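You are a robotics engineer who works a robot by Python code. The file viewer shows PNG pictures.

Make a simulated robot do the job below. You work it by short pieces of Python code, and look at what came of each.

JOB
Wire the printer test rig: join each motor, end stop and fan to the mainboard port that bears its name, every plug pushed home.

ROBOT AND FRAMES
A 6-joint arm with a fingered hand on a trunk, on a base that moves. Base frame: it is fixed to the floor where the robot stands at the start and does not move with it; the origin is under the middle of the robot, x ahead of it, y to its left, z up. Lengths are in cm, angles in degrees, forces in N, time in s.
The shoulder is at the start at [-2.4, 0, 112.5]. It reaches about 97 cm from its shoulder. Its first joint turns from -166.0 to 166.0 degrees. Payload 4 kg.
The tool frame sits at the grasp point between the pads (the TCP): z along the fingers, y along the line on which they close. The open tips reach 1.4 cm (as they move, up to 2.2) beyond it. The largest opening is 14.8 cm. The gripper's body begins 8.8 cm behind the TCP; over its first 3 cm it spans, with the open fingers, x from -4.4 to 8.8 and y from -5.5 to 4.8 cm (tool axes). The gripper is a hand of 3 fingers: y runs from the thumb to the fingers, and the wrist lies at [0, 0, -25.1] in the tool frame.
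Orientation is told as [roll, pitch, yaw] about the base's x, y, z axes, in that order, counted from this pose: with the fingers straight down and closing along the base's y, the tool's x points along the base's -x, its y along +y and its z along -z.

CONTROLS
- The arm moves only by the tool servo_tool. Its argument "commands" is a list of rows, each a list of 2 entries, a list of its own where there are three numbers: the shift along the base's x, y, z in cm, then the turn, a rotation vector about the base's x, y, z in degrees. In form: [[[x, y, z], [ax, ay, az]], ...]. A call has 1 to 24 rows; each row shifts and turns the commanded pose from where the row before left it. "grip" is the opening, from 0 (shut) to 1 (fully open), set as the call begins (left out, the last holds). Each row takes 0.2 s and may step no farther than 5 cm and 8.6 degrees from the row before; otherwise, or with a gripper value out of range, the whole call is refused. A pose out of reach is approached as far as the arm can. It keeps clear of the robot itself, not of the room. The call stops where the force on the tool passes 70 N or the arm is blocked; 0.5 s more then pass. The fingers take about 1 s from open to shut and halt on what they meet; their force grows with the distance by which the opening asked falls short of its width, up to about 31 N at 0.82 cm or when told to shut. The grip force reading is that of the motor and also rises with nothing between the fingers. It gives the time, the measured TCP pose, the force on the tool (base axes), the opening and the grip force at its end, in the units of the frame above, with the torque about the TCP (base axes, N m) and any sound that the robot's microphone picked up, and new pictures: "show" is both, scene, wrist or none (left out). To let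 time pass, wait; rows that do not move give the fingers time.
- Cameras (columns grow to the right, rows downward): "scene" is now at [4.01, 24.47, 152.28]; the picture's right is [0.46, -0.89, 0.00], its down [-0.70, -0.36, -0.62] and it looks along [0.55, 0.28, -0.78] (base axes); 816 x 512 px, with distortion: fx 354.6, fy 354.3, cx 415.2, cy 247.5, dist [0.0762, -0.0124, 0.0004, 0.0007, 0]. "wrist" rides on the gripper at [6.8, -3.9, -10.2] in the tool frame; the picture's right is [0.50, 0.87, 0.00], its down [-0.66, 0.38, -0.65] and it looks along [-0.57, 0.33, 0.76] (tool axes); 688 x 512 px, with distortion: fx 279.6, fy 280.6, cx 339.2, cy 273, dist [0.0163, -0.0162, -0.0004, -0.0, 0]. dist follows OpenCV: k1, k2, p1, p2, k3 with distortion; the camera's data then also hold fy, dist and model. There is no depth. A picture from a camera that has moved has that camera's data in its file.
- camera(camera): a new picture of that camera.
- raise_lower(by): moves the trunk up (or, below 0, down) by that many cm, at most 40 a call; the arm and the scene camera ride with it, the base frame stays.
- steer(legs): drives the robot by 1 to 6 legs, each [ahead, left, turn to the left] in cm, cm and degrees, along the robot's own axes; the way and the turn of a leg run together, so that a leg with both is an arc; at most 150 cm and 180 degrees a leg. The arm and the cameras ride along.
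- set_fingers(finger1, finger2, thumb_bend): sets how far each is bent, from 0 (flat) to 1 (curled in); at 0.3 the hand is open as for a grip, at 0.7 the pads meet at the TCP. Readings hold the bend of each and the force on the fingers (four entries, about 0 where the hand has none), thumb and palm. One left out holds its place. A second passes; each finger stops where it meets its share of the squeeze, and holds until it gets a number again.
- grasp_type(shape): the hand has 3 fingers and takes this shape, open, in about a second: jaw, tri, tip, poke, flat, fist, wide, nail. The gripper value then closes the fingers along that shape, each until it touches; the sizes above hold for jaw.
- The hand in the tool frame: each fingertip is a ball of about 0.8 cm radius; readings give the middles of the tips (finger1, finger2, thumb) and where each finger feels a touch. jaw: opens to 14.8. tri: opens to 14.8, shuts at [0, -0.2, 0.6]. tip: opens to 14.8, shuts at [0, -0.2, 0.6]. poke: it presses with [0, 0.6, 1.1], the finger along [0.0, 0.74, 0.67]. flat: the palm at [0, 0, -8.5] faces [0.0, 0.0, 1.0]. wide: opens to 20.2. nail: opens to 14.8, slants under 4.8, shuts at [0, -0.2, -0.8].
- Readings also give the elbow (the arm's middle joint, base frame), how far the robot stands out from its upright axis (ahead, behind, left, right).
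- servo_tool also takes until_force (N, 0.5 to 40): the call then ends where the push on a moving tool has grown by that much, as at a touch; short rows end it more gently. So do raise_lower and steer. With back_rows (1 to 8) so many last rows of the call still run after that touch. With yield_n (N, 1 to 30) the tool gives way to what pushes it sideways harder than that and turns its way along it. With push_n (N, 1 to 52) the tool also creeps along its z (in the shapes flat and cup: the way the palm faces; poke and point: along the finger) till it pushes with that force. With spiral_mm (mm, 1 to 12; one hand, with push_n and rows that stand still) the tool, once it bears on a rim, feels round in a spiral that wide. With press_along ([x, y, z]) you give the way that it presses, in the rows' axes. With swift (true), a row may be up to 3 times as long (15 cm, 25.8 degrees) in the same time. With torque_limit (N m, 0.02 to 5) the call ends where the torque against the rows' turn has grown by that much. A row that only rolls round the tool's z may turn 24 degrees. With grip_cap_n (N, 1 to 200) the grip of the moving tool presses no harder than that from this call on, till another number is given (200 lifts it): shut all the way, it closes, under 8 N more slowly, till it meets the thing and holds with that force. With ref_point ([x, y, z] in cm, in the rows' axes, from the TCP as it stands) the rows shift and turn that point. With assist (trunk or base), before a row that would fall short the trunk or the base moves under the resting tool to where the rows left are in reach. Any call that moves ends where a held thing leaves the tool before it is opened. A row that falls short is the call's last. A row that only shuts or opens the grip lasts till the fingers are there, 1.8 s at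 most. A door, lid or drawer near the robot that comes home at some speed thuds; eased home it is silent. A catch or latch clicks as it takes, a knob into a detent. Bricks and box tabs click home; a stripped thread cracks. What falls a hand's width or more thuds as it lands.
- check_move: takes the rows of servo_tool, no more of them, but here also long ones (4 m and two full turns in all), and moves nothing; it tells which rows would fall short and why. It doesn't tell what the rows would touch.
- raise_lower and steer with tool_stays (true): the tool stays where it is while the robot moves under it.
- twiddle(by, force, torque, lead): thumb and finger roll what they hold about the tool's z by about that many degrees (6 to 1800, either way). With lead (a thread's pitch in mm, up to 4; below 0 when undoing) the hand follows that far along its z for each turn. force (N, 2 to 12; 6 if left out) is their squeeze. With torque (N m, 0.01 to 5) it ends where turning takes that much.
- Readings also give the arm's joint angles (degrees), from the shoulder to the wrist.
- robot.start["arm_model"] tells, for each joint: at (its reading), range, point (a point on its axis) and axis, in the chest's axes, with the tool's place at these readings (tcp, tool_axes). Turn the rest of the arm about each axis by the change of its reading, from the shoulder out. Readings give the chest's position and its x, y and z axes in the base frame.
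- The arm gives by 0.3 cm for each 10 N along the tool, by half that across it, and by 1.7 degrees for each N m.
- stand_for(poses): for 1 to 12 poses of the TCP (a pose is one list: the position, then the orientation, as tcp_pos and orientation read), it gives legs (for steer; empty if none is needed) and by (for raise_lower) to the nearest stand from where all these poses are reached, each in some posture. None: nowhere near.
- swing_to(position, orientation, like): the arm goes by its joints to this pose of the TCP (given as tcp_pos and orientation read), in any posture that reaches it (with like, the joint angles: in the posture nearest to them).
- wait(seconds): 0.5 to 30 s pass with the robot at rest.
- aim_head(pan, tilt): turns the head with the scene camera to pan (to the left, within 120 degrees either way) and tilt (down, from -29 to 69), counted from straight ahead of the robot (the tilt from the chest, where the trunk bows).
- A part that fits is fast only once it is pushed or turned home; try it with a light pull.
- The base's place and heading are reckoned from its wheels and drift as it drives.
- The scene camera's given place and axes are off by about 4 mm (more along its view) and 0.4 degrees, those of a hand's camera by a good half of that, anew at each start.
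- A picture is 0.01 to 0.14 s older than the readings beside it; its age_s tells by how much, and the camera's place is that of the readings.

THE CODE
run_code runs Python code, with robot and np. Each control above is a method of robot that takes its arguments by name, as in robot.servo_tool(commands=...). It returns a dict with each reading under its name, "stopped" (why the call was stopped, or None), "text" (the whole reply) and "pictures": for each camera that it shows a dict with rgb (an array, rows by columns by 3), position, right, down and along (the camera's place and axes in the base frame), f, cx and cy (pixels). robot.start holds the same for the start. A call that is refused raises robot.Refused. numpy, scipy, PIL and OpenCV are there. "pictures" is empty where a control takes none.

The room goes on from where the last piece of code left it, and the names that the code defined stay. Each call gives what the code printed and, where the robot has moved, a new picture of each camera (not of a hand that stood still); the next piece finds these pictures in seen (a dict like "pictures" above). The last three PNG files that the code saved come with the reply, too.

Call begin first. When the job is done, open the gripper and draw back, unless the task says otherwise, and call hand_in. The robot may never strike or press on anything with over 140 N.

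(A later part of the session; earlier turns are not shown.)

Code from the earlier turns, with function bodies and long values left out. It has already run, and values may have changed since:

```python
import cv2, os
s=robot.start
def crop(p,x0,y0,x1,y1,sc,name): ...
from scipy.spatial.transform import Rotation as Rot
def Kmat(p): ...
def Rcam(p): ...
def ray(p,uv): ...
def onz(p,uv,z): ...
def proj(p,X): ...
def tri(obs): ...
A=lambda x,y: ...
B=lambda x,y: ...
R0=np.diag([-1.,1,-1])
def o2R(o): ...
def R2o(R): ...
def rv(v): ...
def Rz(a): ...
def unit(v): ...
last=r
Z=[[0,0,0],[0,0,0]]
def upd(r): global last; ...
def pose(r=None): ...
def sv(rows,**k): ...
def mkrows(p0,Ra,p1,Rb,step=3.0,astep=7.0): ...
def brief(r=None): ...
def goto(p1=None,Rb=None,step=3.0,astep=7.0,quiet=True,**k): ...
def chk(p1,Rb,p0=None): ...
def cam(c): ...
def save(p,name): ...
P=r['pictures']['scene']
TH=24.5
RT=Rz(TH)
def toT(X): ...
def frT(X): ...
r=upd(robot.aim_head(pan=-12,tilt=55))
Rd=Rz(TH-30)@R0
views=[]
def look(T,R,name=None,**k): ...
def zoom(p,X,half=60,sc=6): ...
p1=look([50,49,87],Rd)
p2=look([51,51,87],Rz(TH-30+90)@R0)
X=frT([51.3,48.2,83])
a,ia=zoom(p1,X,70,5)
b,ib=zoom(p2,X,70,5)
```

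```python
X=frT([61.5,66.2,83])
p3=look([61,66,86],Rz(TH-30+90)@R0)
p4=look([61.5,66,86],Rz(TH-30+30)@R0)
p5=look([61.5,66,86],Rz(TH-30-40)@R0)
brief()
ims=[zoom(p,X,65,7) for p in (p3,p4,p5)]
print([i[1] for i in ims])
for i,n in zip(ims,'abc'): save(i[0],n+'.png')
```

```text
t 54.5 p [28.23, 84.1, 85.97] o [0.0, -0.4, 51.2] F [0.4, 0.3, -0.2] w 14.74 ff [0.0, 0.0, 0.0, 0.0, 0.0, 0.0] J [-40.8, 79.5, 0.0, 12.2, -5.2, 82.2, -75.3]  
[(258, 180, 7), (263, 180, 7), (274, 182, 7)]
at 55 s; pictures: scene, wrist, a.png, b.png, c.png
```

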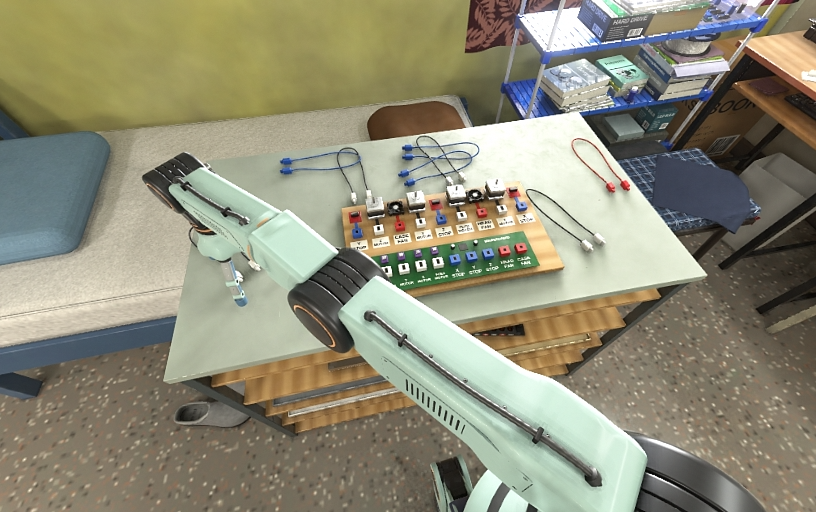

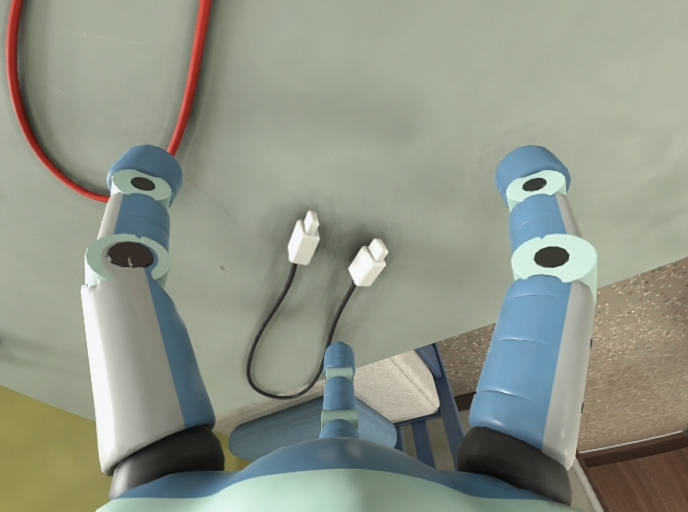

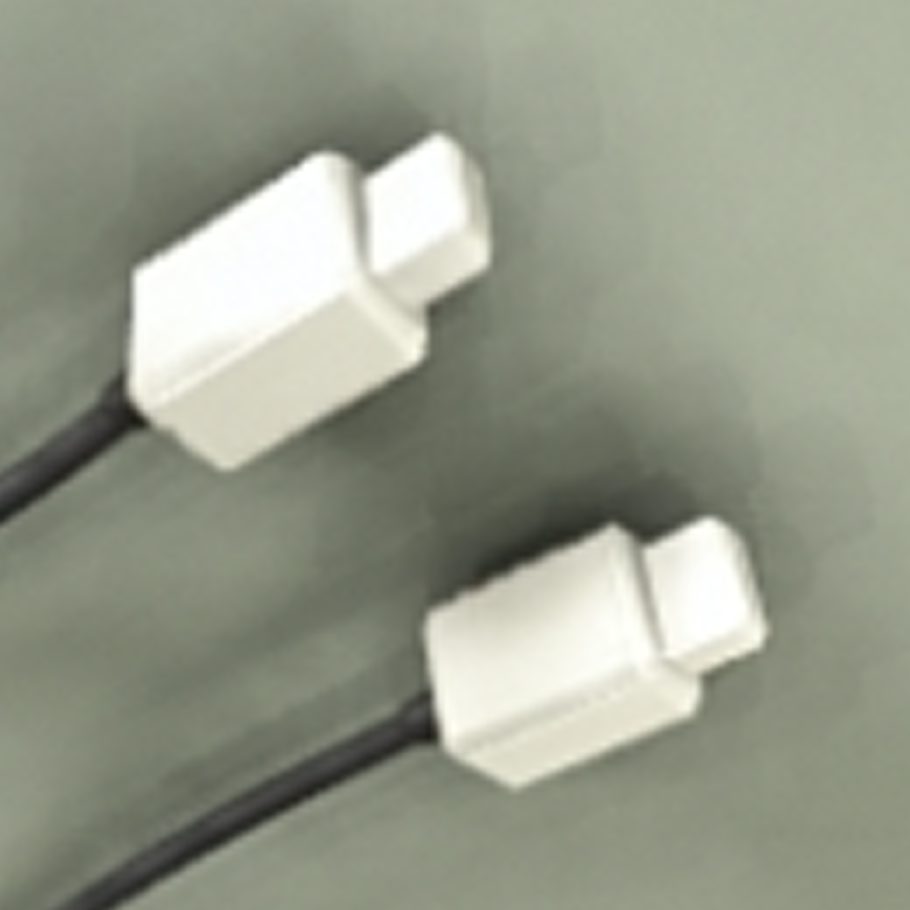

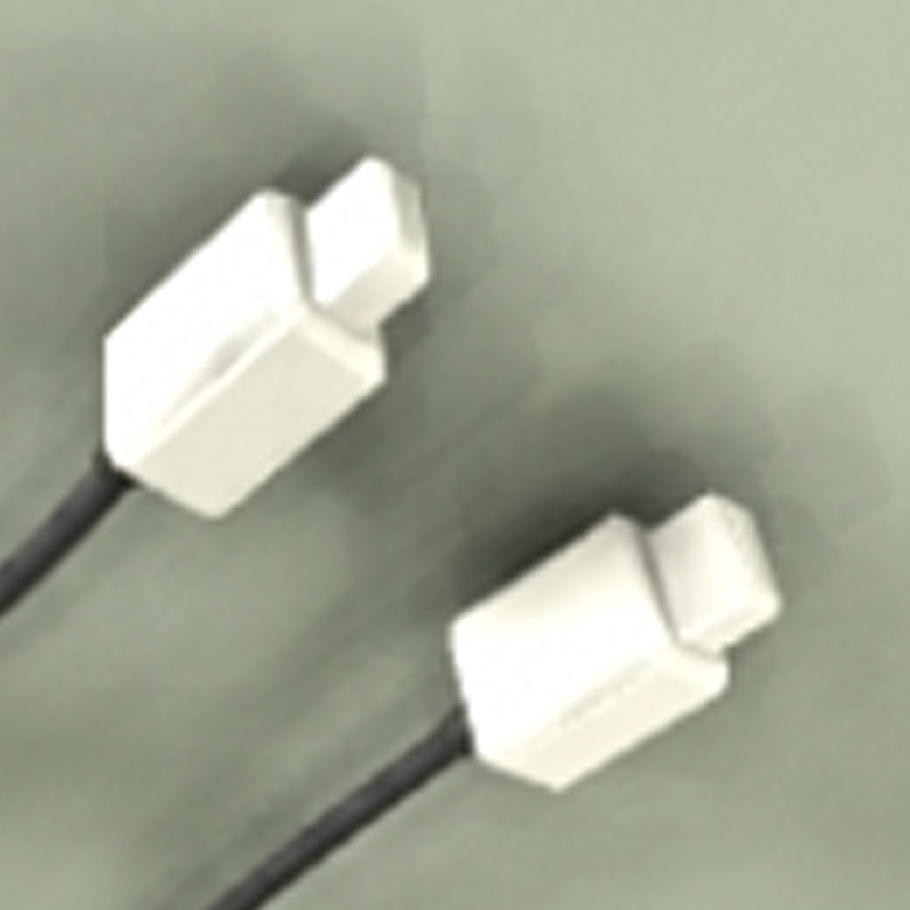

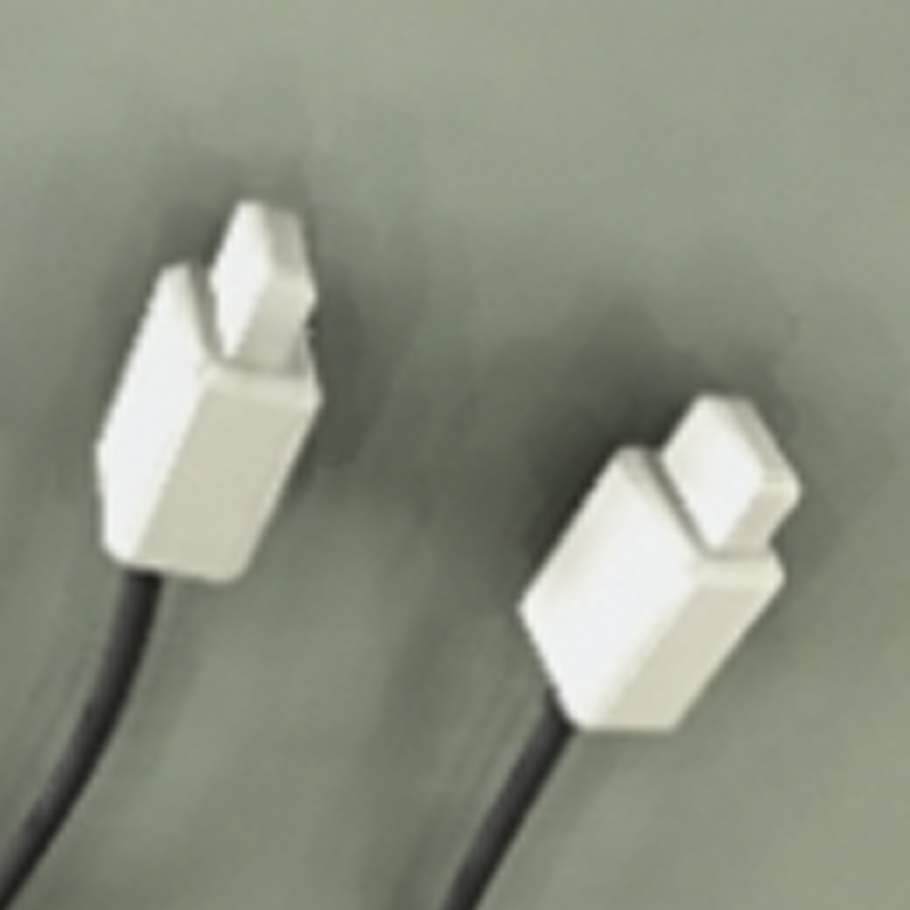

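```python
from scipy.optimize import least_squares
def zp(i,x,y): return (i[0]-.5+(x+.5)/i[2], i[1]-.5+(y+.5)/i[2])
ia,ib,ic=[i[1] for i in ims]
def plugR(yaw,roll=0,pitch=0): # columns: n (nose), w (narrow), h (tall)
    return Rz(yaw)@rv([0,pitch,0])@rv([roll,0,0])
obs=[(p3,ia,[(0,(140,410)),(1,(358,285)),(2,(430,350)),(3,(228,475)),(4,(130,272)),(5,(328,145)),(6,(445,126)),(7,(470,210)),(8,(497,262))]),
     (p5,ic,[(0,(125,568)),(1,(213,365)),(2,(324,395)),(3,(238,587)),(4,(93,450)),(5,(180,257)),(6,(245,195)),(7,(275,270)),(8,(322,295))])]
def f(x):
    c=x[:3];R=plugR(x[3]);L,W,H,l,w,h=x[4:]
    pts=np.array([[-L/2,W/2,H/2],[L/2,W/2,H/2],[L/2,-W/2,H/2],[-L/2,-W/2,H/2],[-L/2,W/2,-H/2],[L/2,W/2,-H/2],[L/2+l,w/2,-h/2],[L/2+l,w/2,h/2],[L/2+l,-w/2,h/2]])@R.T+c
    e=[]
    for p,i,o in obs:
        for k,uv in o: e+=list(proj(p,pts[k])[0]-zp(i,*uv))
    return np.array(e)
sol=least_squares(f,[30.3,84.7,83,TH+200,2.2,1.2,1.7,.8,.5,1.1]); print(sol.x,np.abs(sol.fun).max(),toT(sol.x[:3]))
AM=s['arm_model']
JI=[0,1,3,4,5,6]
def fk_chest(q):
    R=np.eye(3);t=np.zeros(3);pts=[]
    for j in JI:
        p=np.array(AM['point'][j]);a=unit(AM['axis'][j]);Rj=rv(a*(q[j]-AM['at'][j]))
        pts.append(R@p+t)
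        t=t+R@(p-Rj@p);R=R@Rj
    return R@np.array(AM['tcp'])+t,R@np.array(AM['tool_axes']).T,pts
def fk(q,r=None):
    r=r or last;C=np.array(r['chest axes']).T;c=np.array(r['chest position'])
    p,R,pts=fk_chest(q);return C@p+c,C@R,[C@x+c for x in pts]
p,R,pts=fk(last['joint angles']);print(p,R2o(R),last['tcp_pos'],last['orientation'],pts[2],last['elbow'])
print(last['text'])
print(robot.stand_for(poses=[list(frT([95,22,83]))+[0,0,0]]))
```

```text
[ 30.28  84.71  83.6  238.98   1.96   1.     1.43   0.8    0.51   1.08] 5.8617617140603215 [62.68 64.53 83.6 ]
[28.16 84.13 86.12] [-0.1  -0.38 51.15] [28.23, 84.1, 85.97] [0.0, -0.4, 51.2] [ 13.5   52.45 111.92] [13.45, 52.34, 111.86]
clock: 54.5
tcp_pos: [28.23, 84.1, 85.97]
orientation: [0.0, -0.4, 51.2]
contact_force: [0.4, 0.3, -0.2]
mean force: [0.5, -0.17, -0.42]
wrist_torque: [0.01, 0.02, 0.01]
gripper_width: 14.74
finger_force: 0.0
shape: jaw
bend: [0.3, 0.3, 0.3]
finger forces: [0.0, 0.0, 0.0, 0.0, 0.0, 0.0]
fingertips: [[7.08, 4.04, 0.6], [-7.16, 4.07, 0.55], [0.0, -8.25, 0.57]]
joint angles: [-40.8, 79.5, 0.0, 12.2, -5.2, 82.2, -75.3]
elbow: [13.45, 52.34, 111.86]
joints allow a turn about the tool's z of: [240.0, -90.0]
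trunk travel left (down, up): [-27.5, 4.2]
robot x, y, heading: [-0.07, 19.39, 24.6]
stands out: [58.3, 27.8, 55.3, 26.0]
chest position: [-4.95, 17.03, 113.03]
chest axes: [[0.901, 0.413, -0.1326], [-0.4167, 0.9091, 0.0], [0.1205, 0.0553, 0.9912]]
head pan, tilt: [-12.0, 55.1]
{'stopped': None, 'text': 'legs: None\nby: None', 'legs': None, 'by': None, 'pictures': {}}
at 55 s; pictures: scene, wrist
```

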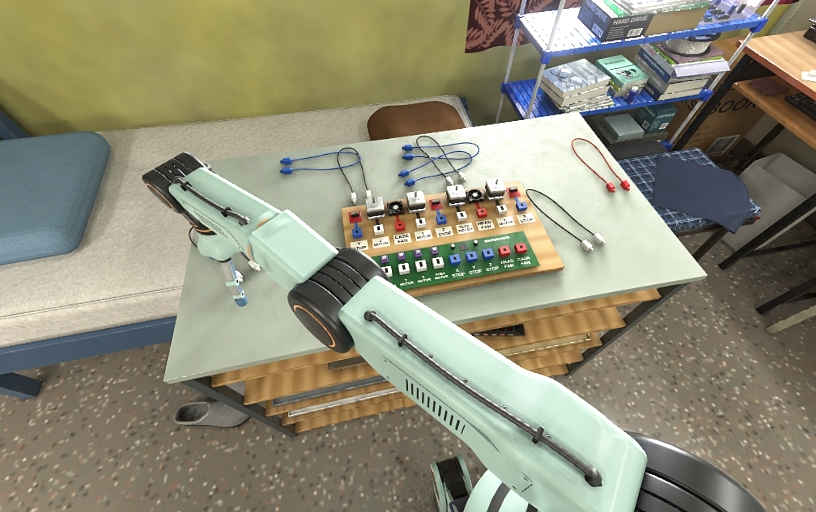

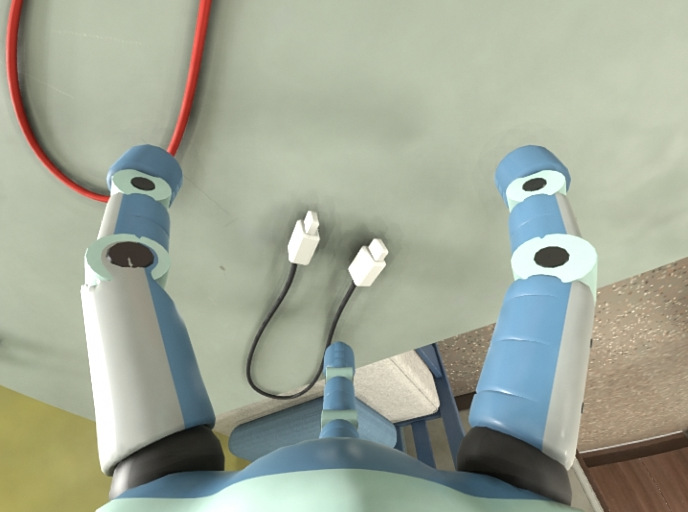

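```python
def goto(p1=None,Rb=None,step=3.0,astep=7.0,quiet=True,**k):
    p0,Ra=pose()
    if p1 is None: p1=p0
    if Rb is None: Rb=Ra
    rows=mkrows(p0,Ra,p1,Rb,step,astep)
    for i in range(0,len(rows),24):
        r=sv(rows[i:i+24],**k)
        if r['stopped']: print('STOPPED',r['stopped']); break
        bad=[l for l in r['text'].split('\n') if 'reach' in l or 'short' in l or 'sound' in l or 'heard' in l]
        if bad: print('!!',bad); break
    if not quiet: brief()
    return r
goto(frT([58,60,95]),Rz(TH)@R0)
cal=[]
for T,yaw in [([52,33,91],-30),([52,24,90.5],-30),([52,14,90.5],-30),([52,7,90.5],-30)]:
    cal.append(look(T,Rz(TH+yaw)@R0))
brief()
a,ia=zoom(cal[0],frT([53.3,31,85.7]),90,5); save(a,'a.png')
a,ia=zoom(cal[2],frT([53.3,14,85.7]),90,5); save(a,'b.png')
save(cal[0],'c.png')
```

```text
t 62.8 p [44.51, 27.94, 90.38] o [0.2, -0.2, -5.4] F [0.6, 0.4, -0.4] w 14.74 ff [0.0, 0.0, 0.0, 0.0, 0.1, 0.1] J [13.1, 26.9, 0.0, 109.8, 3.2, 35.6, -75.4]
at 63 s; pictures: scene, wrist, a.png, b.png, c.png
```

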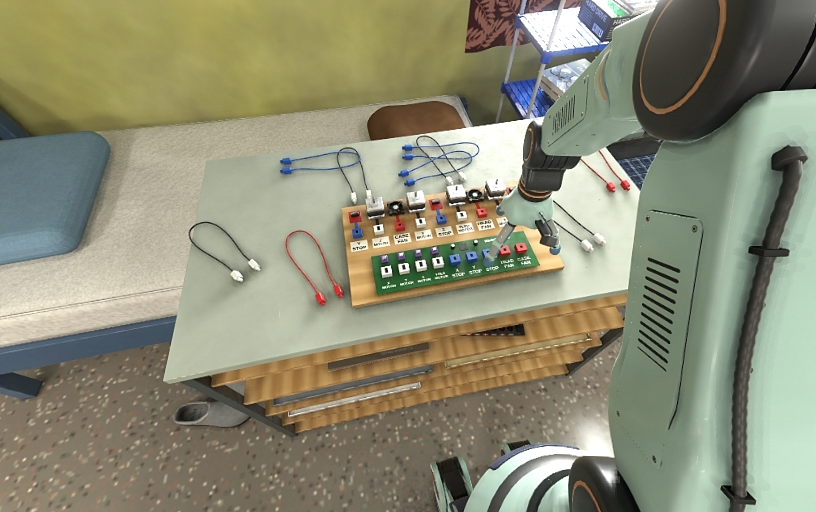

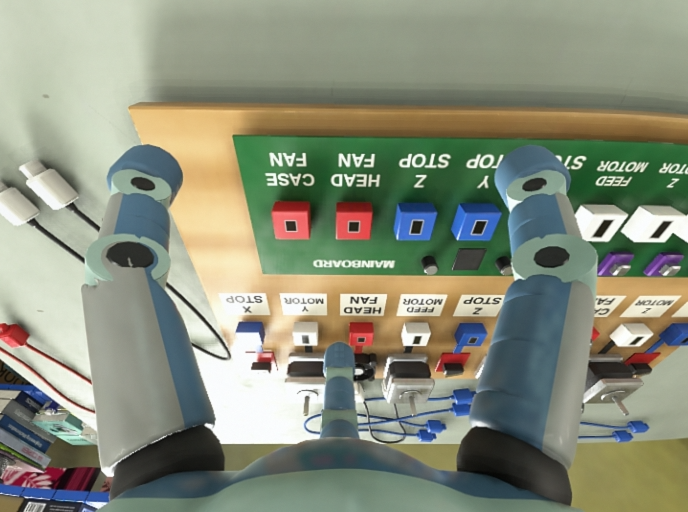

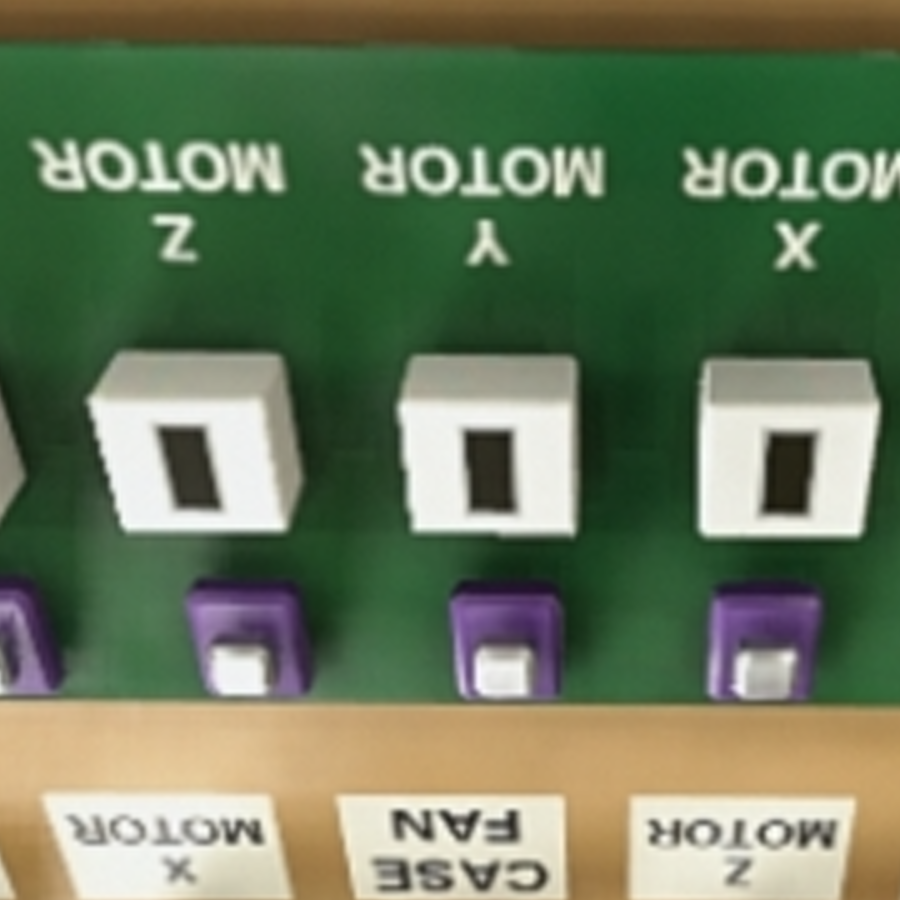

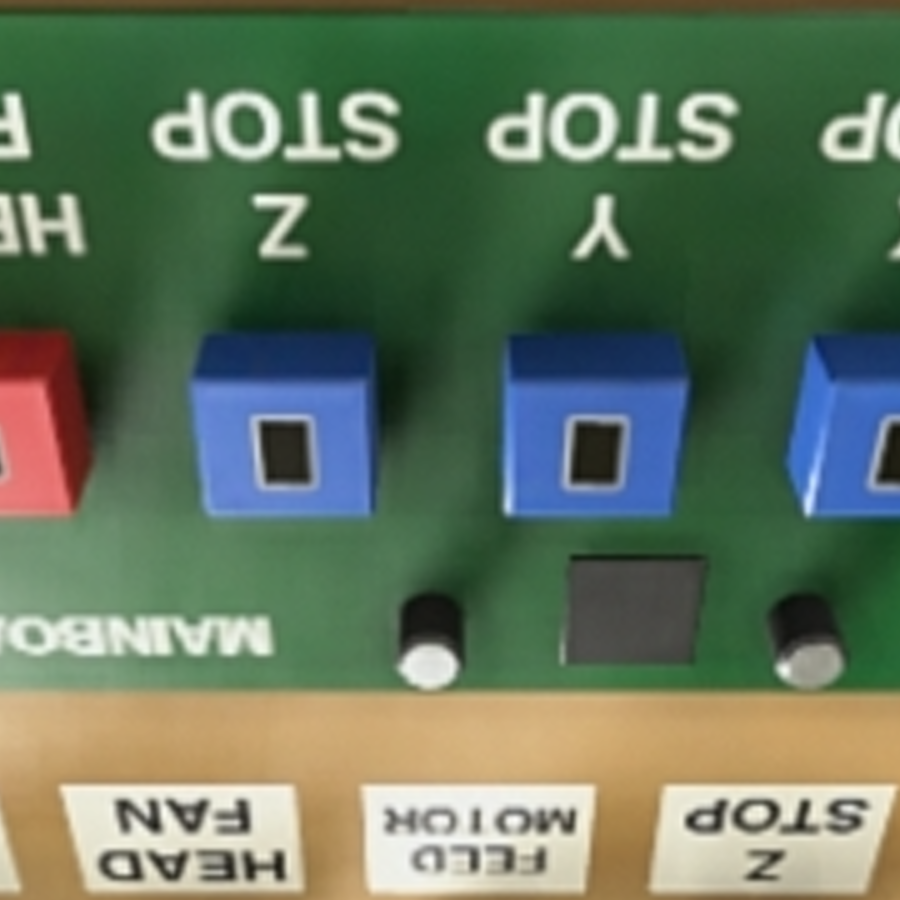

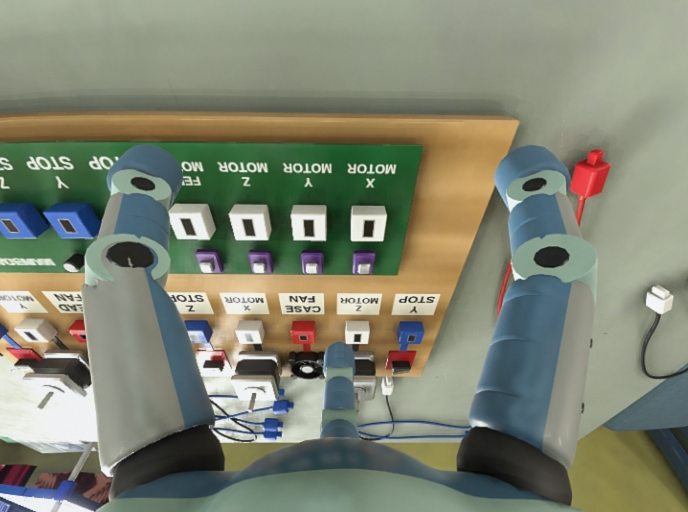

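```python
def TR(yaw,tiltvec=(0,0,0)):  # tool orientation: yaw in table frame, then a tilt (rotvec, table axes)
    return RT@rv(tiltvec)@Rz(yaw)@R0
for T,yaw,tv in [([58,8,94],-30,(0,0,0)),([58,10,94],30,(0,0,0)),([58,14,94],90,(0,0,0)),([56,20,94],140,(0,0,0)),([56,22,94],140,(0,-25,0)),([58,28,94],70,(20,0,0)),([58,32,94],0,(0,0,0)),([58,32,94],-70,(0,0,0)),([58,24,94],-120,(0,0,0)),([58,20,94],-90,(-20,0,0)),([62,20,95],-30,(0,25,0)),([56,20,94],-30,(0,-20,0)),([55,20,105],-30,(0,10,0))]:
    cal.append(look(T,TR(yaw,tv))); 
    print(last['joint angles'])
m=np.vstack([np.hstack([cv2.resize(cal[4+i*4+j]['rgb'],(412,307)) for j in range(4)]) for i in range(3)]); save(m,'a.png')
```

```text
[10.4, 29.4, 0.0, 96.3, 1.9, 46.6, -71.6]
[8.9, 29.1, 0.0, 97.0, 1.8, 46.4, -129.8]
!! ['out of reach, approached as far as the arm can: row 8 (row 8: joint 6 at its end (1 is at the shoulder); short by 0.0 cm and 4.0 degrees)']
[4.1, 28.6, 0.0, 98.1, -1.2, 45.9, -172.3]
!! ['out of reach, approached as far as the arm can: row 1 (row 1: joint 6 at its end (1 is at the shoulder); short by 0.5 cm and 6.0 degrees)']
[3.5, 28.6, 0.0, 98.1, -2.0, 46.0, -172.2]
!! ['out of reach, approached as far as the arm can: row 2 (row 2: joint 6 at its end (1 is at the shoulder); short by 0.6 cm and 7.0 degrees)']
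[1.3, 26.9, 0.0, 101.6, -5.9, 41.5, -172.1]
!! ['out of reach, approached as far as the arm can: row 3 (row 3: joint 6 at its end (1 is at the shoulder); short by 1.6 cm and 5.0 degrees)']
[-1.0, 28.4, 0.0, 98.9, 8.4, 44.8, -172.4]
[-15.8, 30.8, 0.0, 93.8, -2.8, 48.0, -72.4]
[-15.4, 31.0, 0.0, 94.0, -2.5, 47.7, -3.0]
[-7.0, 28.9, 0.0, 97.3, -1.1, 46.2, 38.0]
[-12.0, 31.7, 0.0, 95.6, -26.8, 53.1, 29.8]
[-1.9, 51.2, 0.0, 55.7, 0.9, 90.1, -58.0]
[-3.2, 18.6, 0.0, 120.5, -8.2, 13.5, -49.0]
[-2.8, 21.9, 0.0, 89.3, 0.1, 71.2, -57.4]
at 89 s; pictures: scene, wrist, a.png
```

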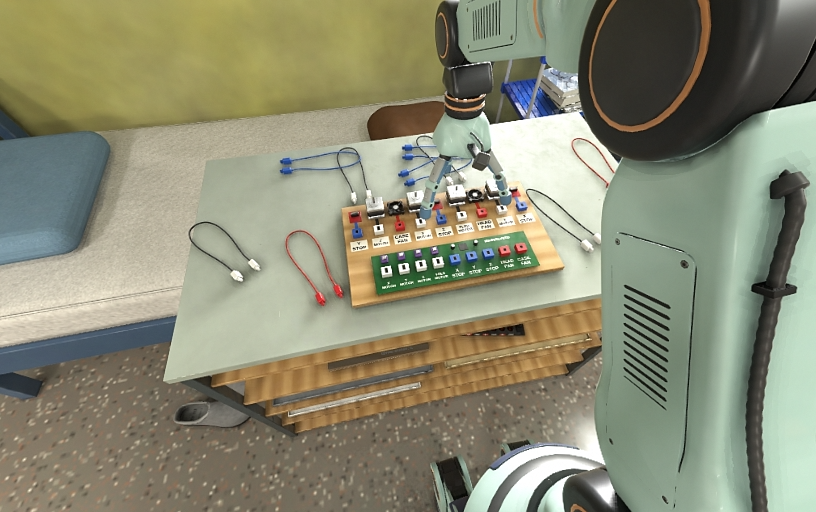

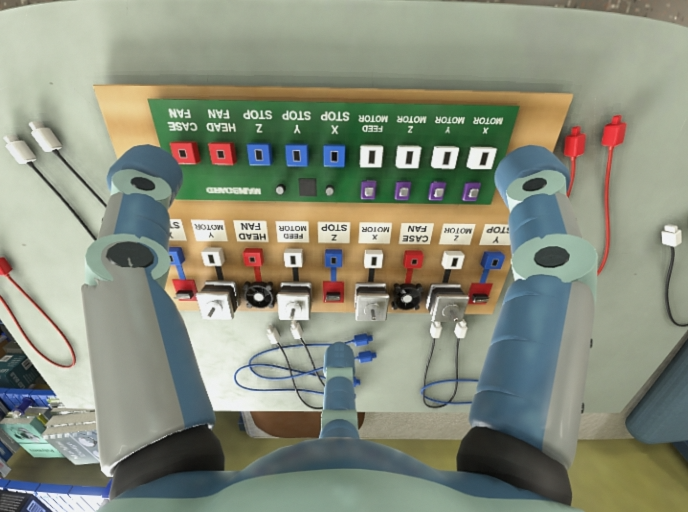

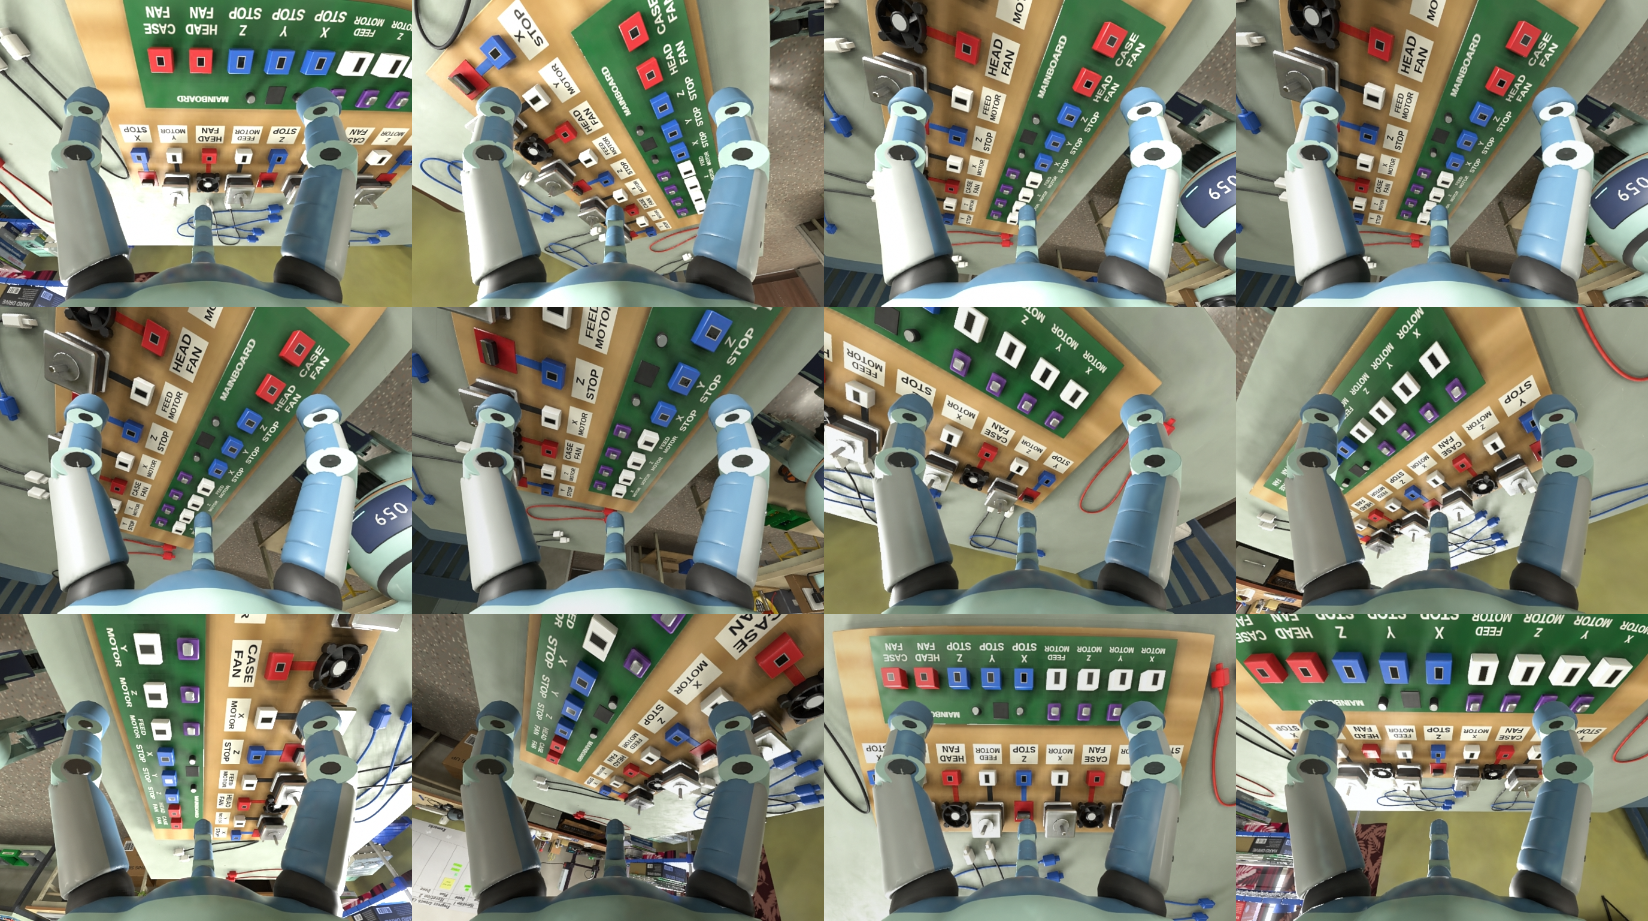

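```python
ports=['XM','YM','ZM','FM','XS','YS','ZS','HF','CF']; devs=['YS','ZM','CF','XM','ZS','FM','HF','YM','XS']
SK={}
for i,n in enumerate(ports): SK['p'+n]=np.array([53.3,35.2-3.86*i,85.7])
for i,n in enumerate(devs): SK['d'+n]=np.array([65.55,40.35-5.15*i,85.2])
def rect(p,cT,half=1.6,res=0.04,z=None):
    g=np.arange(-half,half+1e-6,res); U,V=np.meshgrid(-g,-g,indexing='ij')
    X=frT(np.stack([U+cT[0],V+cT[1],U*0+cT[2]],-1).reshape(-1,3))
    uv=proj(p,X).reshape(len(g),len(g),2).astype(np.float32)
    return cv2.remap(p['rgb'],uv[...,0],uv[...,1],cv2.INTER_LINEAR),U,V,uv
fm=np.zeros((512,688),np.uint8)
for poly in [[(100,140),(190,140),(180,280),(225,430),(230,512),(90,512),(78,260)],[(490,140),(578,140),(602,260),(585,512),(450,512),(462,400),(500,260)],[(318,336),(362,336),(364,440),(316,440)],[(100,512),(225,440),(340,430),(460,440),(600,512)]]:
    cv2.fillPoly(fm,[np.array(poly)],1)
def hole(p,cT):
    c=proj(p,frT(cT))[0]; d=frT(cT)-p['position']
    if not(25<c[0]<663 and 20<c[1]<490) or d@p['along']<0.72*np.linalg.norm(d): return None
    if -d[2]/np.linalg.norm(d)<0.55: return None
    im,U,V,uv=rect(p,cT)
    xi=np.clip(uv[...,0].astype(int),0,687);yi=np.clip(uv[...,1].astype(int),0,511)
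    g=im.max(2).astype(float); ctr=(abs(U)<1.1)&(abs(V)<1.1)
    lo=np.percentile(g[ctr],3);hi=np.percentile(g[ctr],70)
    if hi-lo<50: return None
    m=(g<(lo+hi)/2).astype(np.uint8)
    n,lab,st,cen=cv2.connectedComponentsWithStats(m)
    best=None
    for k in range(1,n):
        a=st[k,4]*0.0016; x,y,w,h=st[k,:4]
        if x==0 or y==0 or x+w>=m.shape[1] or y+h>=m.shape[0] or not 0.2<a<1.1 or st[k,4]<0.75*w*h: continue
        mm=lab==k
        if fm[yi[mm],xi[mm]].any(): continue
        best=(np.array([U[mm].mean()+cT[0],V[mm].mean()+cT[1],cT[2]]),U[mm].std()*12**.5,V[mm].std()*12**.5)
    if best is None: return None
    return proj(p,frT(best[0]))[0],best
def camfix(p,x):
    q=dict(p);Rc=Rcam(p);q['position']=np.array(p['position'])+Rc@x[:3];R=Rc@rv(x[3:6]);q['right'],q['down'],q['along']=R.T
    return q
HE=np.zeros(6)
names=list(SK)
for it in range(2):
    O=[]
    for i,p in enumerate(cal):
        q=camfix(p,HE)
        for n in names:
            h=hole(q,SK[n])
            if h: O.append((i,names.index(n),h[0],h[1][1:]))
    def f(x):
        S=x[6:].reshape(-1,3); Q=[camfix(p,x[:6]) for p in cal]
        return np.concatenate([proj(Q[i],frT(S[k]))[0]-uv for i,k,uv,_ in O])
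    sol=least_squares(f,np.r_[HE,np.concatenate([SK[n] for n in names])],loss='soft_l1')
    HE=sol.x[:6]
    for k,n in enumerate(names): SK[n]=sol.x[6+3*k:9+3*k]
    print(len(O),HE,np.sqrt(np.mean(sol.fun**2)),np.abs(sol.fun).max())
for k,n in enumerate(names):
    d=[o[3] for o in O if o[1]==k]; print(n,SK[n],len(d),np.median(d,0))
e=sol.fun.reshape(-1,2)
for i in range(len(cal)):
    ee=e[[j for j,o in enumerate(O) if o[0]==i]]; print(i,len(ee),ee.mean(0),ee.std(0))
```

```text
168 [-0.07 -0.39 -0.53  0.04  0.37  0.01] 1.6885663120142955 15.541094601426437
166 [-0.07 -0.41 -0.52  0.03  0.37  0.02] 2.071728546968148 20.44048675899461
pXM [53.06 35.29 85.65] 6 [1.22 0.61]
pYM [53.04 31.32 85.61] 9 [1.24 0.62]
pZM [53.   27.46 85.61] 13 [1.23 0.61]
pFM [52.99 23.52 85.66] 13 [1.22 0.61]
pXS [52.95 19.66 85.64] 13 [0.87 0.57]
pYS [52.91 15.78 85.59] 13 [0.89 0.59]
pZS [52.88 11.89 85.58] 11 [0.88 0.58]
pHF [52.85  7.97 85.64] 11 [0.65 0.59]
pCF [52.83  4.08 85.65] 6 [0.67 0.6 ]
dYS [65.75 40.48 84.97] 3 [0.8  0.56]
dZM [65.6  35.15 85.05] 4 [1.23 0.6 ]
dCF [65.55 29.92 85.05] 12 [0.64 0.58]
dXM [65.5  24.72 85.07] 11 [1.23 0.6 ]
dZS [65.45 19.53 85.07] 14 [0.84 0.55]
dFM [65.39 14.35 85.07] 12 [1.2  0.59]
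dHF [65.07  9.26 85.23] 10 [0.64 0.6 ]
dYM [65.26  4.01 85.07] 4 [1.16 0.57]
dXS [ 12577.09  -7468.27 -15382.32] 1 [0.86 0.59]
0 5 [-1.36  0.01] [0.68 0.1 ]
1 7 [1.3  0.46] [0.48 0.29]
2 6 [-0.34  1.93] [0.61 0.53]
3 6 [0.12 1.2 ] [0.24 0.56]
4 10 [-1.74  0.03] [4.2  2.63]
5 12 [-0.03 -0.43] [0.78 0.34]
6 12 [-0.52 -1.09] [5.48 0.26]
7 12 [0.12 1.83] [1.21 1.62]
8 14 [-1.64 -0.67] [5.22 1.51]
9 10 [0.64 0.21] [0.44 0.55]
10 8 [ 1.05 -0.48] [0.42 0.18]
11 9 [0.2  0.62] [0.34 0.26]
12 10 [-0.13 -0.97] [0.68 0.32]
13 8 [-0.73 -1.38] [0.87 0.82]
14 12 [ 0.6  -0.21] [0.34 0.76]
15 9 [-2.21  0.67] [0.34 0.36]
16 16 [-0.26  0.6 ] [0.32 0.41]
at 89 s; pictures: none, as the robot has not moved
```

```python
def board(b):
    # b: u,v,zport,yaw,pitchP,pitchD,du,dv,zdev
    R=Rz(b[3]);S={}
    for i,n in enumerate(ports): S['p'+n]=np.array([b[0],b[1],b[2]])+R@np.array([0,-(i-4)*b[4],0])
    for i,n in enumerate(devs): S['d'+n]=np.array([b[0],b[1],b[8]])+R@np.array([b[6],b[7]-(i-4)*b[5],0])
    return S
b0=np.array([52.95,19.66,85.63,-0.45,3.9,5.2,12.5,0,85.06])
SK=board(b0)
O=[]
for i,p in enumerate(cal):
    q=camfix(p,HE)
    for n in names:
        h=hole(q,SK[n])
        if h and np.linalg.norm(h[1][0]-SK[n])<0.35: O.append((i,n,h[0],h[1][1:]))
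def f(x):
    S=board(x[6:15]); Q=[camfix(p,x[:6]) for p in cal]
    return np.concatenate([proj(Q[i],frT(S[k]))[0]-uv for i,k,uv,_ in O])
sol=least_squares(f,np.r_[HE,b0],loss='soft_l1'); HE=sol.x[:6];b0=sol.x[6:];print(len(O),HE,b0,np.sqrt(np.mean(sol.fun**2)))
def f2(x):
    S=board(x[6:15]); D=x[15:].reshape(-1,6); Q=[camfix(camfix(p,x[:6]),D[i]) for i,p in enumerate(cal)]
    return np.r_[np.concatenate([proj(Q[i],frT(S[k]))[0]-uv for i,k,uv,_ in O])/0.2,(D/np.array([.07,.07,.07,.2,.2,.2])).ravel()]
sol2=least_squares(f2,np.r_[HE,b0,np.zeros(6*len(cal))],loss='soft_l1');print(sol2.x[:6],sol2.x[6:15],np.sqrt(np.mean(sol2.fun[:2*len(O)]**2))*.2)
print(sol2.x[15:].reshape(-1,6))
for p in cal[:6]:
    pp,RR=p['pose']; print((p['position']-pp)@RR,p['along']@RR,p['age_s'])
```

```text
167 [-0.05 -0.39 -0.52  0.05  0.34 -0.03] [52.95 19.66 85.63 -0.48  3.89  5.19 12.49 -0.01 85.08] 0.9488200268212024
[-0.01 -0.26 -0.58  0.14  0.19  0.03] [52.96 19.66 85.78 -0.58  3.9   5.19 12.48 -0.   85.2 ] 0.12989837089965556
[[-0.09  0.02 -0.03 -0.02 -0.09  0.04]
 [ 0.08  0.06 -0.01  0.07  0.03  0.06]
 [-0.04  0.09  0.08 -0.12  0.01 -0.01]
 [-0.01  0.03  0.01 -0.1   0.05 -0.01]
 [-0.02 -0.05 -0.06  0.03 -0.01 -0.06]
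 [-0.02 -0.03 -0.11  0.03 -0.02 -0.03]
 [ 0.1  -0.1   0.05  0.04  0.01 -0.09]
 [-0.01  0.06  0.02 -0.05  0.01 -0.02]
 [ 0.   -0.03 -0.01  0.05 -0.02 -0.07]
 [ 0.02 -0.02  0.1   0.01  0.03  0.08]
 [ 0.05 -0.01  0.05  0.1   0.   -0.05]
 [ 0.01  0.    0.02 -0.12  0.02  0.06]
 [ 0.02 -0.08 -0.03  0.04  0.02 -0.05]
 [-0.02 -0.02 -0.13  0.02 -0.03  0.06]
 [ 0.03 -0.02 -0.04  0.1   0.06  0.07]
 [-0.12  0.05 -0.01 -0.08 -0.08 -0.01]
 [ 0.01  0.03  0.05 -0.03 -0.01  0.03]]
[  6.66  -3.73 -10.09] [-0.57  0.33  0.76] 0.021
[  6.84  -4.08 -10.25] [-0.57  0.33  0.76] 0.019
[  6.83  -3.99 -10.15] [-0.56  0.33  0.76] 0.018
[  6.85  -3.88 -10.11] [-0.57  0.33  0.76] 0.016
[  6.75  -3.92 -10.24] [-0.57  0.33  0.76] 0.015
[  6.72  -4.03 -10.1 ] [-0.56  0.33  0.76] 0.045
at 89 s; pictures: none, as the robot has not moved
```

```python
rel=[((p['position']-p['pose'][0])@p['pose'][1],p['pose'][1].T@Rcam(p)) for p in cal]
cp=np.mean([a for a,b in rel],0); cR=Rot.from_matrix([b for a,b in rel]).mean().as_matrix()
print(cp,np.std([a for a,b in rel],0),np.std([Rot.from_matrix(cR.T@b).as_rotvec(degrees=True) for a,b in rel],0))
def frompose(p,w=1.0):
    q=dict(p);pp,RR=p['pose'];q['position']=w*(pp+RR@cp)+(1-w)*p['position'];R=Rot.from_matrix([RR@cR,Rcam(p)]).mean(weights=[w,1-w]).as_matrix();q['right'],q['down'],q['along']=R.T;return q
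for w in (0,.5,1):
    C=[frompose(p,w) for p in cal]
    def f(x):
        S=board(x[6:15]); Q=[camfix(p,x[:6]) for p in C]
        return np.concatenate([proj(Q[i],frT(S[k]))[0]-uv for i,k,uv,_ in O])
    sol=least_squares(f,np.r_[HE,b0],loss='soft_l1');print(w,sol.x[:6],sol.x[6:],np.sqrt(np.mean(sol.fun**2)))
for k in range(4):
    r=upd(robot.wait(seconds=0.5)); rc=robot.camera(camera='wrist'); print(r['tcp_pos'],r['orientation'],rc['pictures']['wrist']['position'],rc.get('tcp_pos'))
print(rc['text'])
```

```text
[  6.76  -3.94 -10.18] [0.09 0.11 0.07] [0.1  0.06 0.07]
0 [-0.05 -0.39 -0.52  0.05  0.34 -0.03] [52.95 19.66 85.64 -0.48  3.89  5.19 12.49 -0.01 85.08] 0.9481032116052446
0.5 [ 0.02 -0.35 -0.57  0.1   0.21 -0.09] [52.92 19.69 85.69 -0.49  3.9   5.2  12.51 -0.   85.11] 0.5992591605944861
1 [ 0.1  -0.31 -0.61  0.13  0.06 -0.16] [52.9  19.72 85.74 -0.5   3.9   5.2  12.51  0.01 85.14] 0.7321234115196834
[41.58, 41.15, 105.16] [-4.9, 8.7, -5.5] [ 36.25  38.57 116.54] None
[41.58, 41.15, 105.16] [-4.9, 8.7, -5.5] [ 36.25  38.57 116.54] None
[41.58, 41.15, 105.16] [-4.9, 8.7, -5.5] [ 36.25  38.57 116.54] None
[41.58, 41.15, 105.16] [-4.9, 8.7, -5.5] [ 36.25  38.57 116.54] None
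taken
at 91 s; pictures: scene, wrist
```

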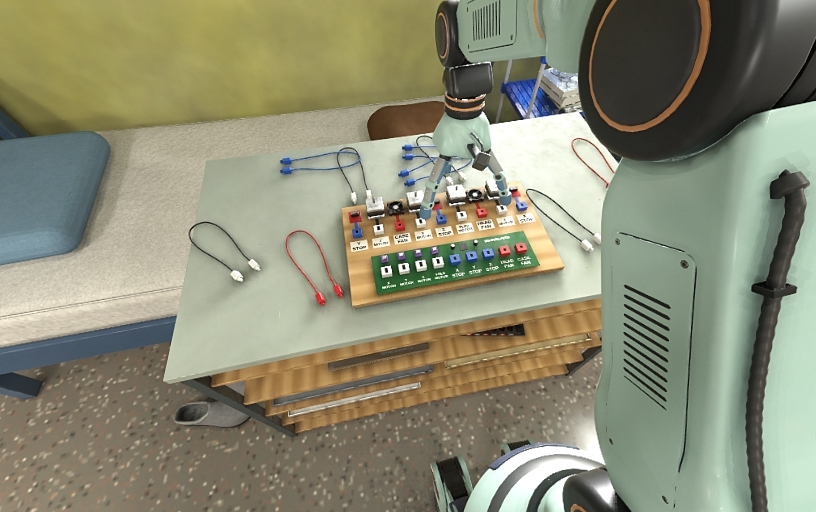

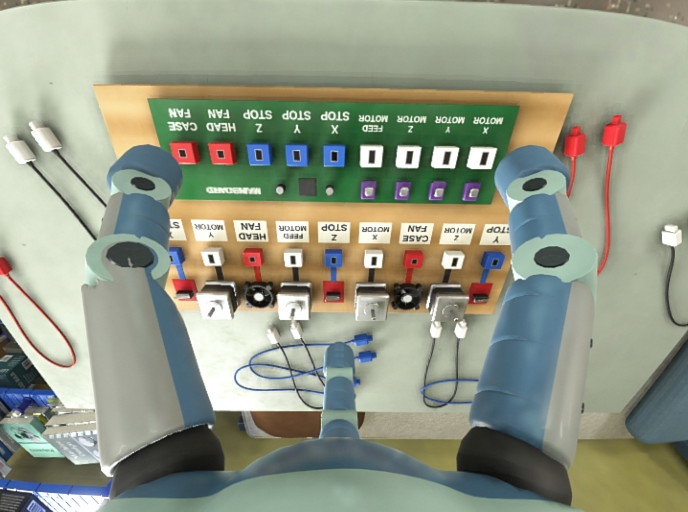

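```python
HE=np.array([0.02,-0.35,-0.57,0.1,0.21,-0.09]); b0=np.array([52.92,19.69,85.69,-0.49,3.9,5.2,12.5,0,85.11]); SK=board(b0)
cpT=cp+cR@HE[:3]; cRT=cR@rv(HE[3:]); print(cpT,cRT)
def wcam():
    p=cam('wrist'); p['pose']=pose(); p['tips']=np.array(last['fingertips']); q=camfix(frompose(p,.5),HE); return q
def toolcam(p):
    q=dict(p); q['position']=cpT; q['right'],q['down'],q['along']=cRT.T; return q
goto(frT([52,33,122]),TR(-30,(0,0,0)))
goto(frT([50,40,132]),TR(-30,(0,-55,0)),quiet=False)
r=upd(robot.aim_head(pan=0,tilt=25))
fs=[]
for b in (0,0.15,0.3,0.5,0.6,0.65,0.7,0.75,0.8,0.9,1.0):
    r=upd(robot.set_fingers(finger1=0.4,finger2=0.4,thumb_bend=b)); print(b,r['fingertips'][2],r['bend'],r['finger forces'])
    fs.append(wcam())
m=np.vstack([np.hstack([fs[[0,2,3,4,6,8,9,10][i*4+j]]['rgb'][100:,50:450] for j in range(4)]) for i in range(2)]); save(m,'a.png')
r=upd(robot.set_fingers(finger1=0.66,finger2=0.66,thumb_bend=.66))
```

```text
[  7.33  -4.25 -10.39] [[ 0.5  -0.66 -0.56]
 [ 0.86  0.38  0.33]
 [-0.   -0.65  0.76]]
t 95.3 p [29.15, 57.16, 132.3] o [35.9, -45.0, -20.9] F [-0.2, -0.5, 0.0] w 14.74 ff [0.0, 0.0, 0.1, 0.1, 0.0, 0.0] J [-48.8, -13.9, 0.0, 110.4, -59.7, 50.5, 15.3]  
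0 [0.02, -11.21, -1.49] [0.4, 0.4, 0.0] [0.1, 0.0, 0.1, 0.0, 0.1, 0.0]
0.15 [0.06, -9.91, -0.4] [0.4, 0.4, 0.31] [0.0, 0.0, 0.0, 0.1, 0.0, 0.0]
0.3 [0.0, -8.1, 0.61] [0.4, 0.4, 0.31] [0.0, 0.0, 0.1, 0.0, 0.0, 0.0]
0.5 [0.0, -4.73, 0.72] [0.4, 0.4, 0.43] [0.0, 0.0, 0.1, 0.0, 0.0, 0.0]
0.6 [0.04, -2.7, 0.61] [0.4, 0.4, 0.6] [0.1, 0.0, 0.0, 0.0, 0.0, 0.0]
0.65 [-0.04, -1.74, 0.54] [0.4, 0.4, 0.65] [0.0, 0.0, 0.1, 0.0, 0.0, 0.0]
0.7 [-0.05, -0.8, 0.61] [0.4, 0.4, 0.7] [0.0, 0.1, 0.0, 0.1, 0.0, 0.0]
0.75 [-0.02, 0.01, 0.12] [0.4, 0.4, 0.76] [0.0, 0.1, 0.0, 0.1, 0.0, 0.0]
0.8 [0.01, 0.94, -0.53] [0.4, 0.4, 0.8] [0.1, 0.1, 0.1, 0.1, 0.0, 0.0]
0.9 [-0.01, 2.21, -2.61] [0.4, 0.4, 0.94] [0.0, 0.1, 0.1, 0.0, 0.0, 0.0]
1.0 [-0.01, 2.67, -4.2] [0.4, 0.4, 1.0] [0.1, 0.1, 0.0, 0.1, 0.0, 0.0]
at 109 s; pictures: scene, wrist, a.png
```

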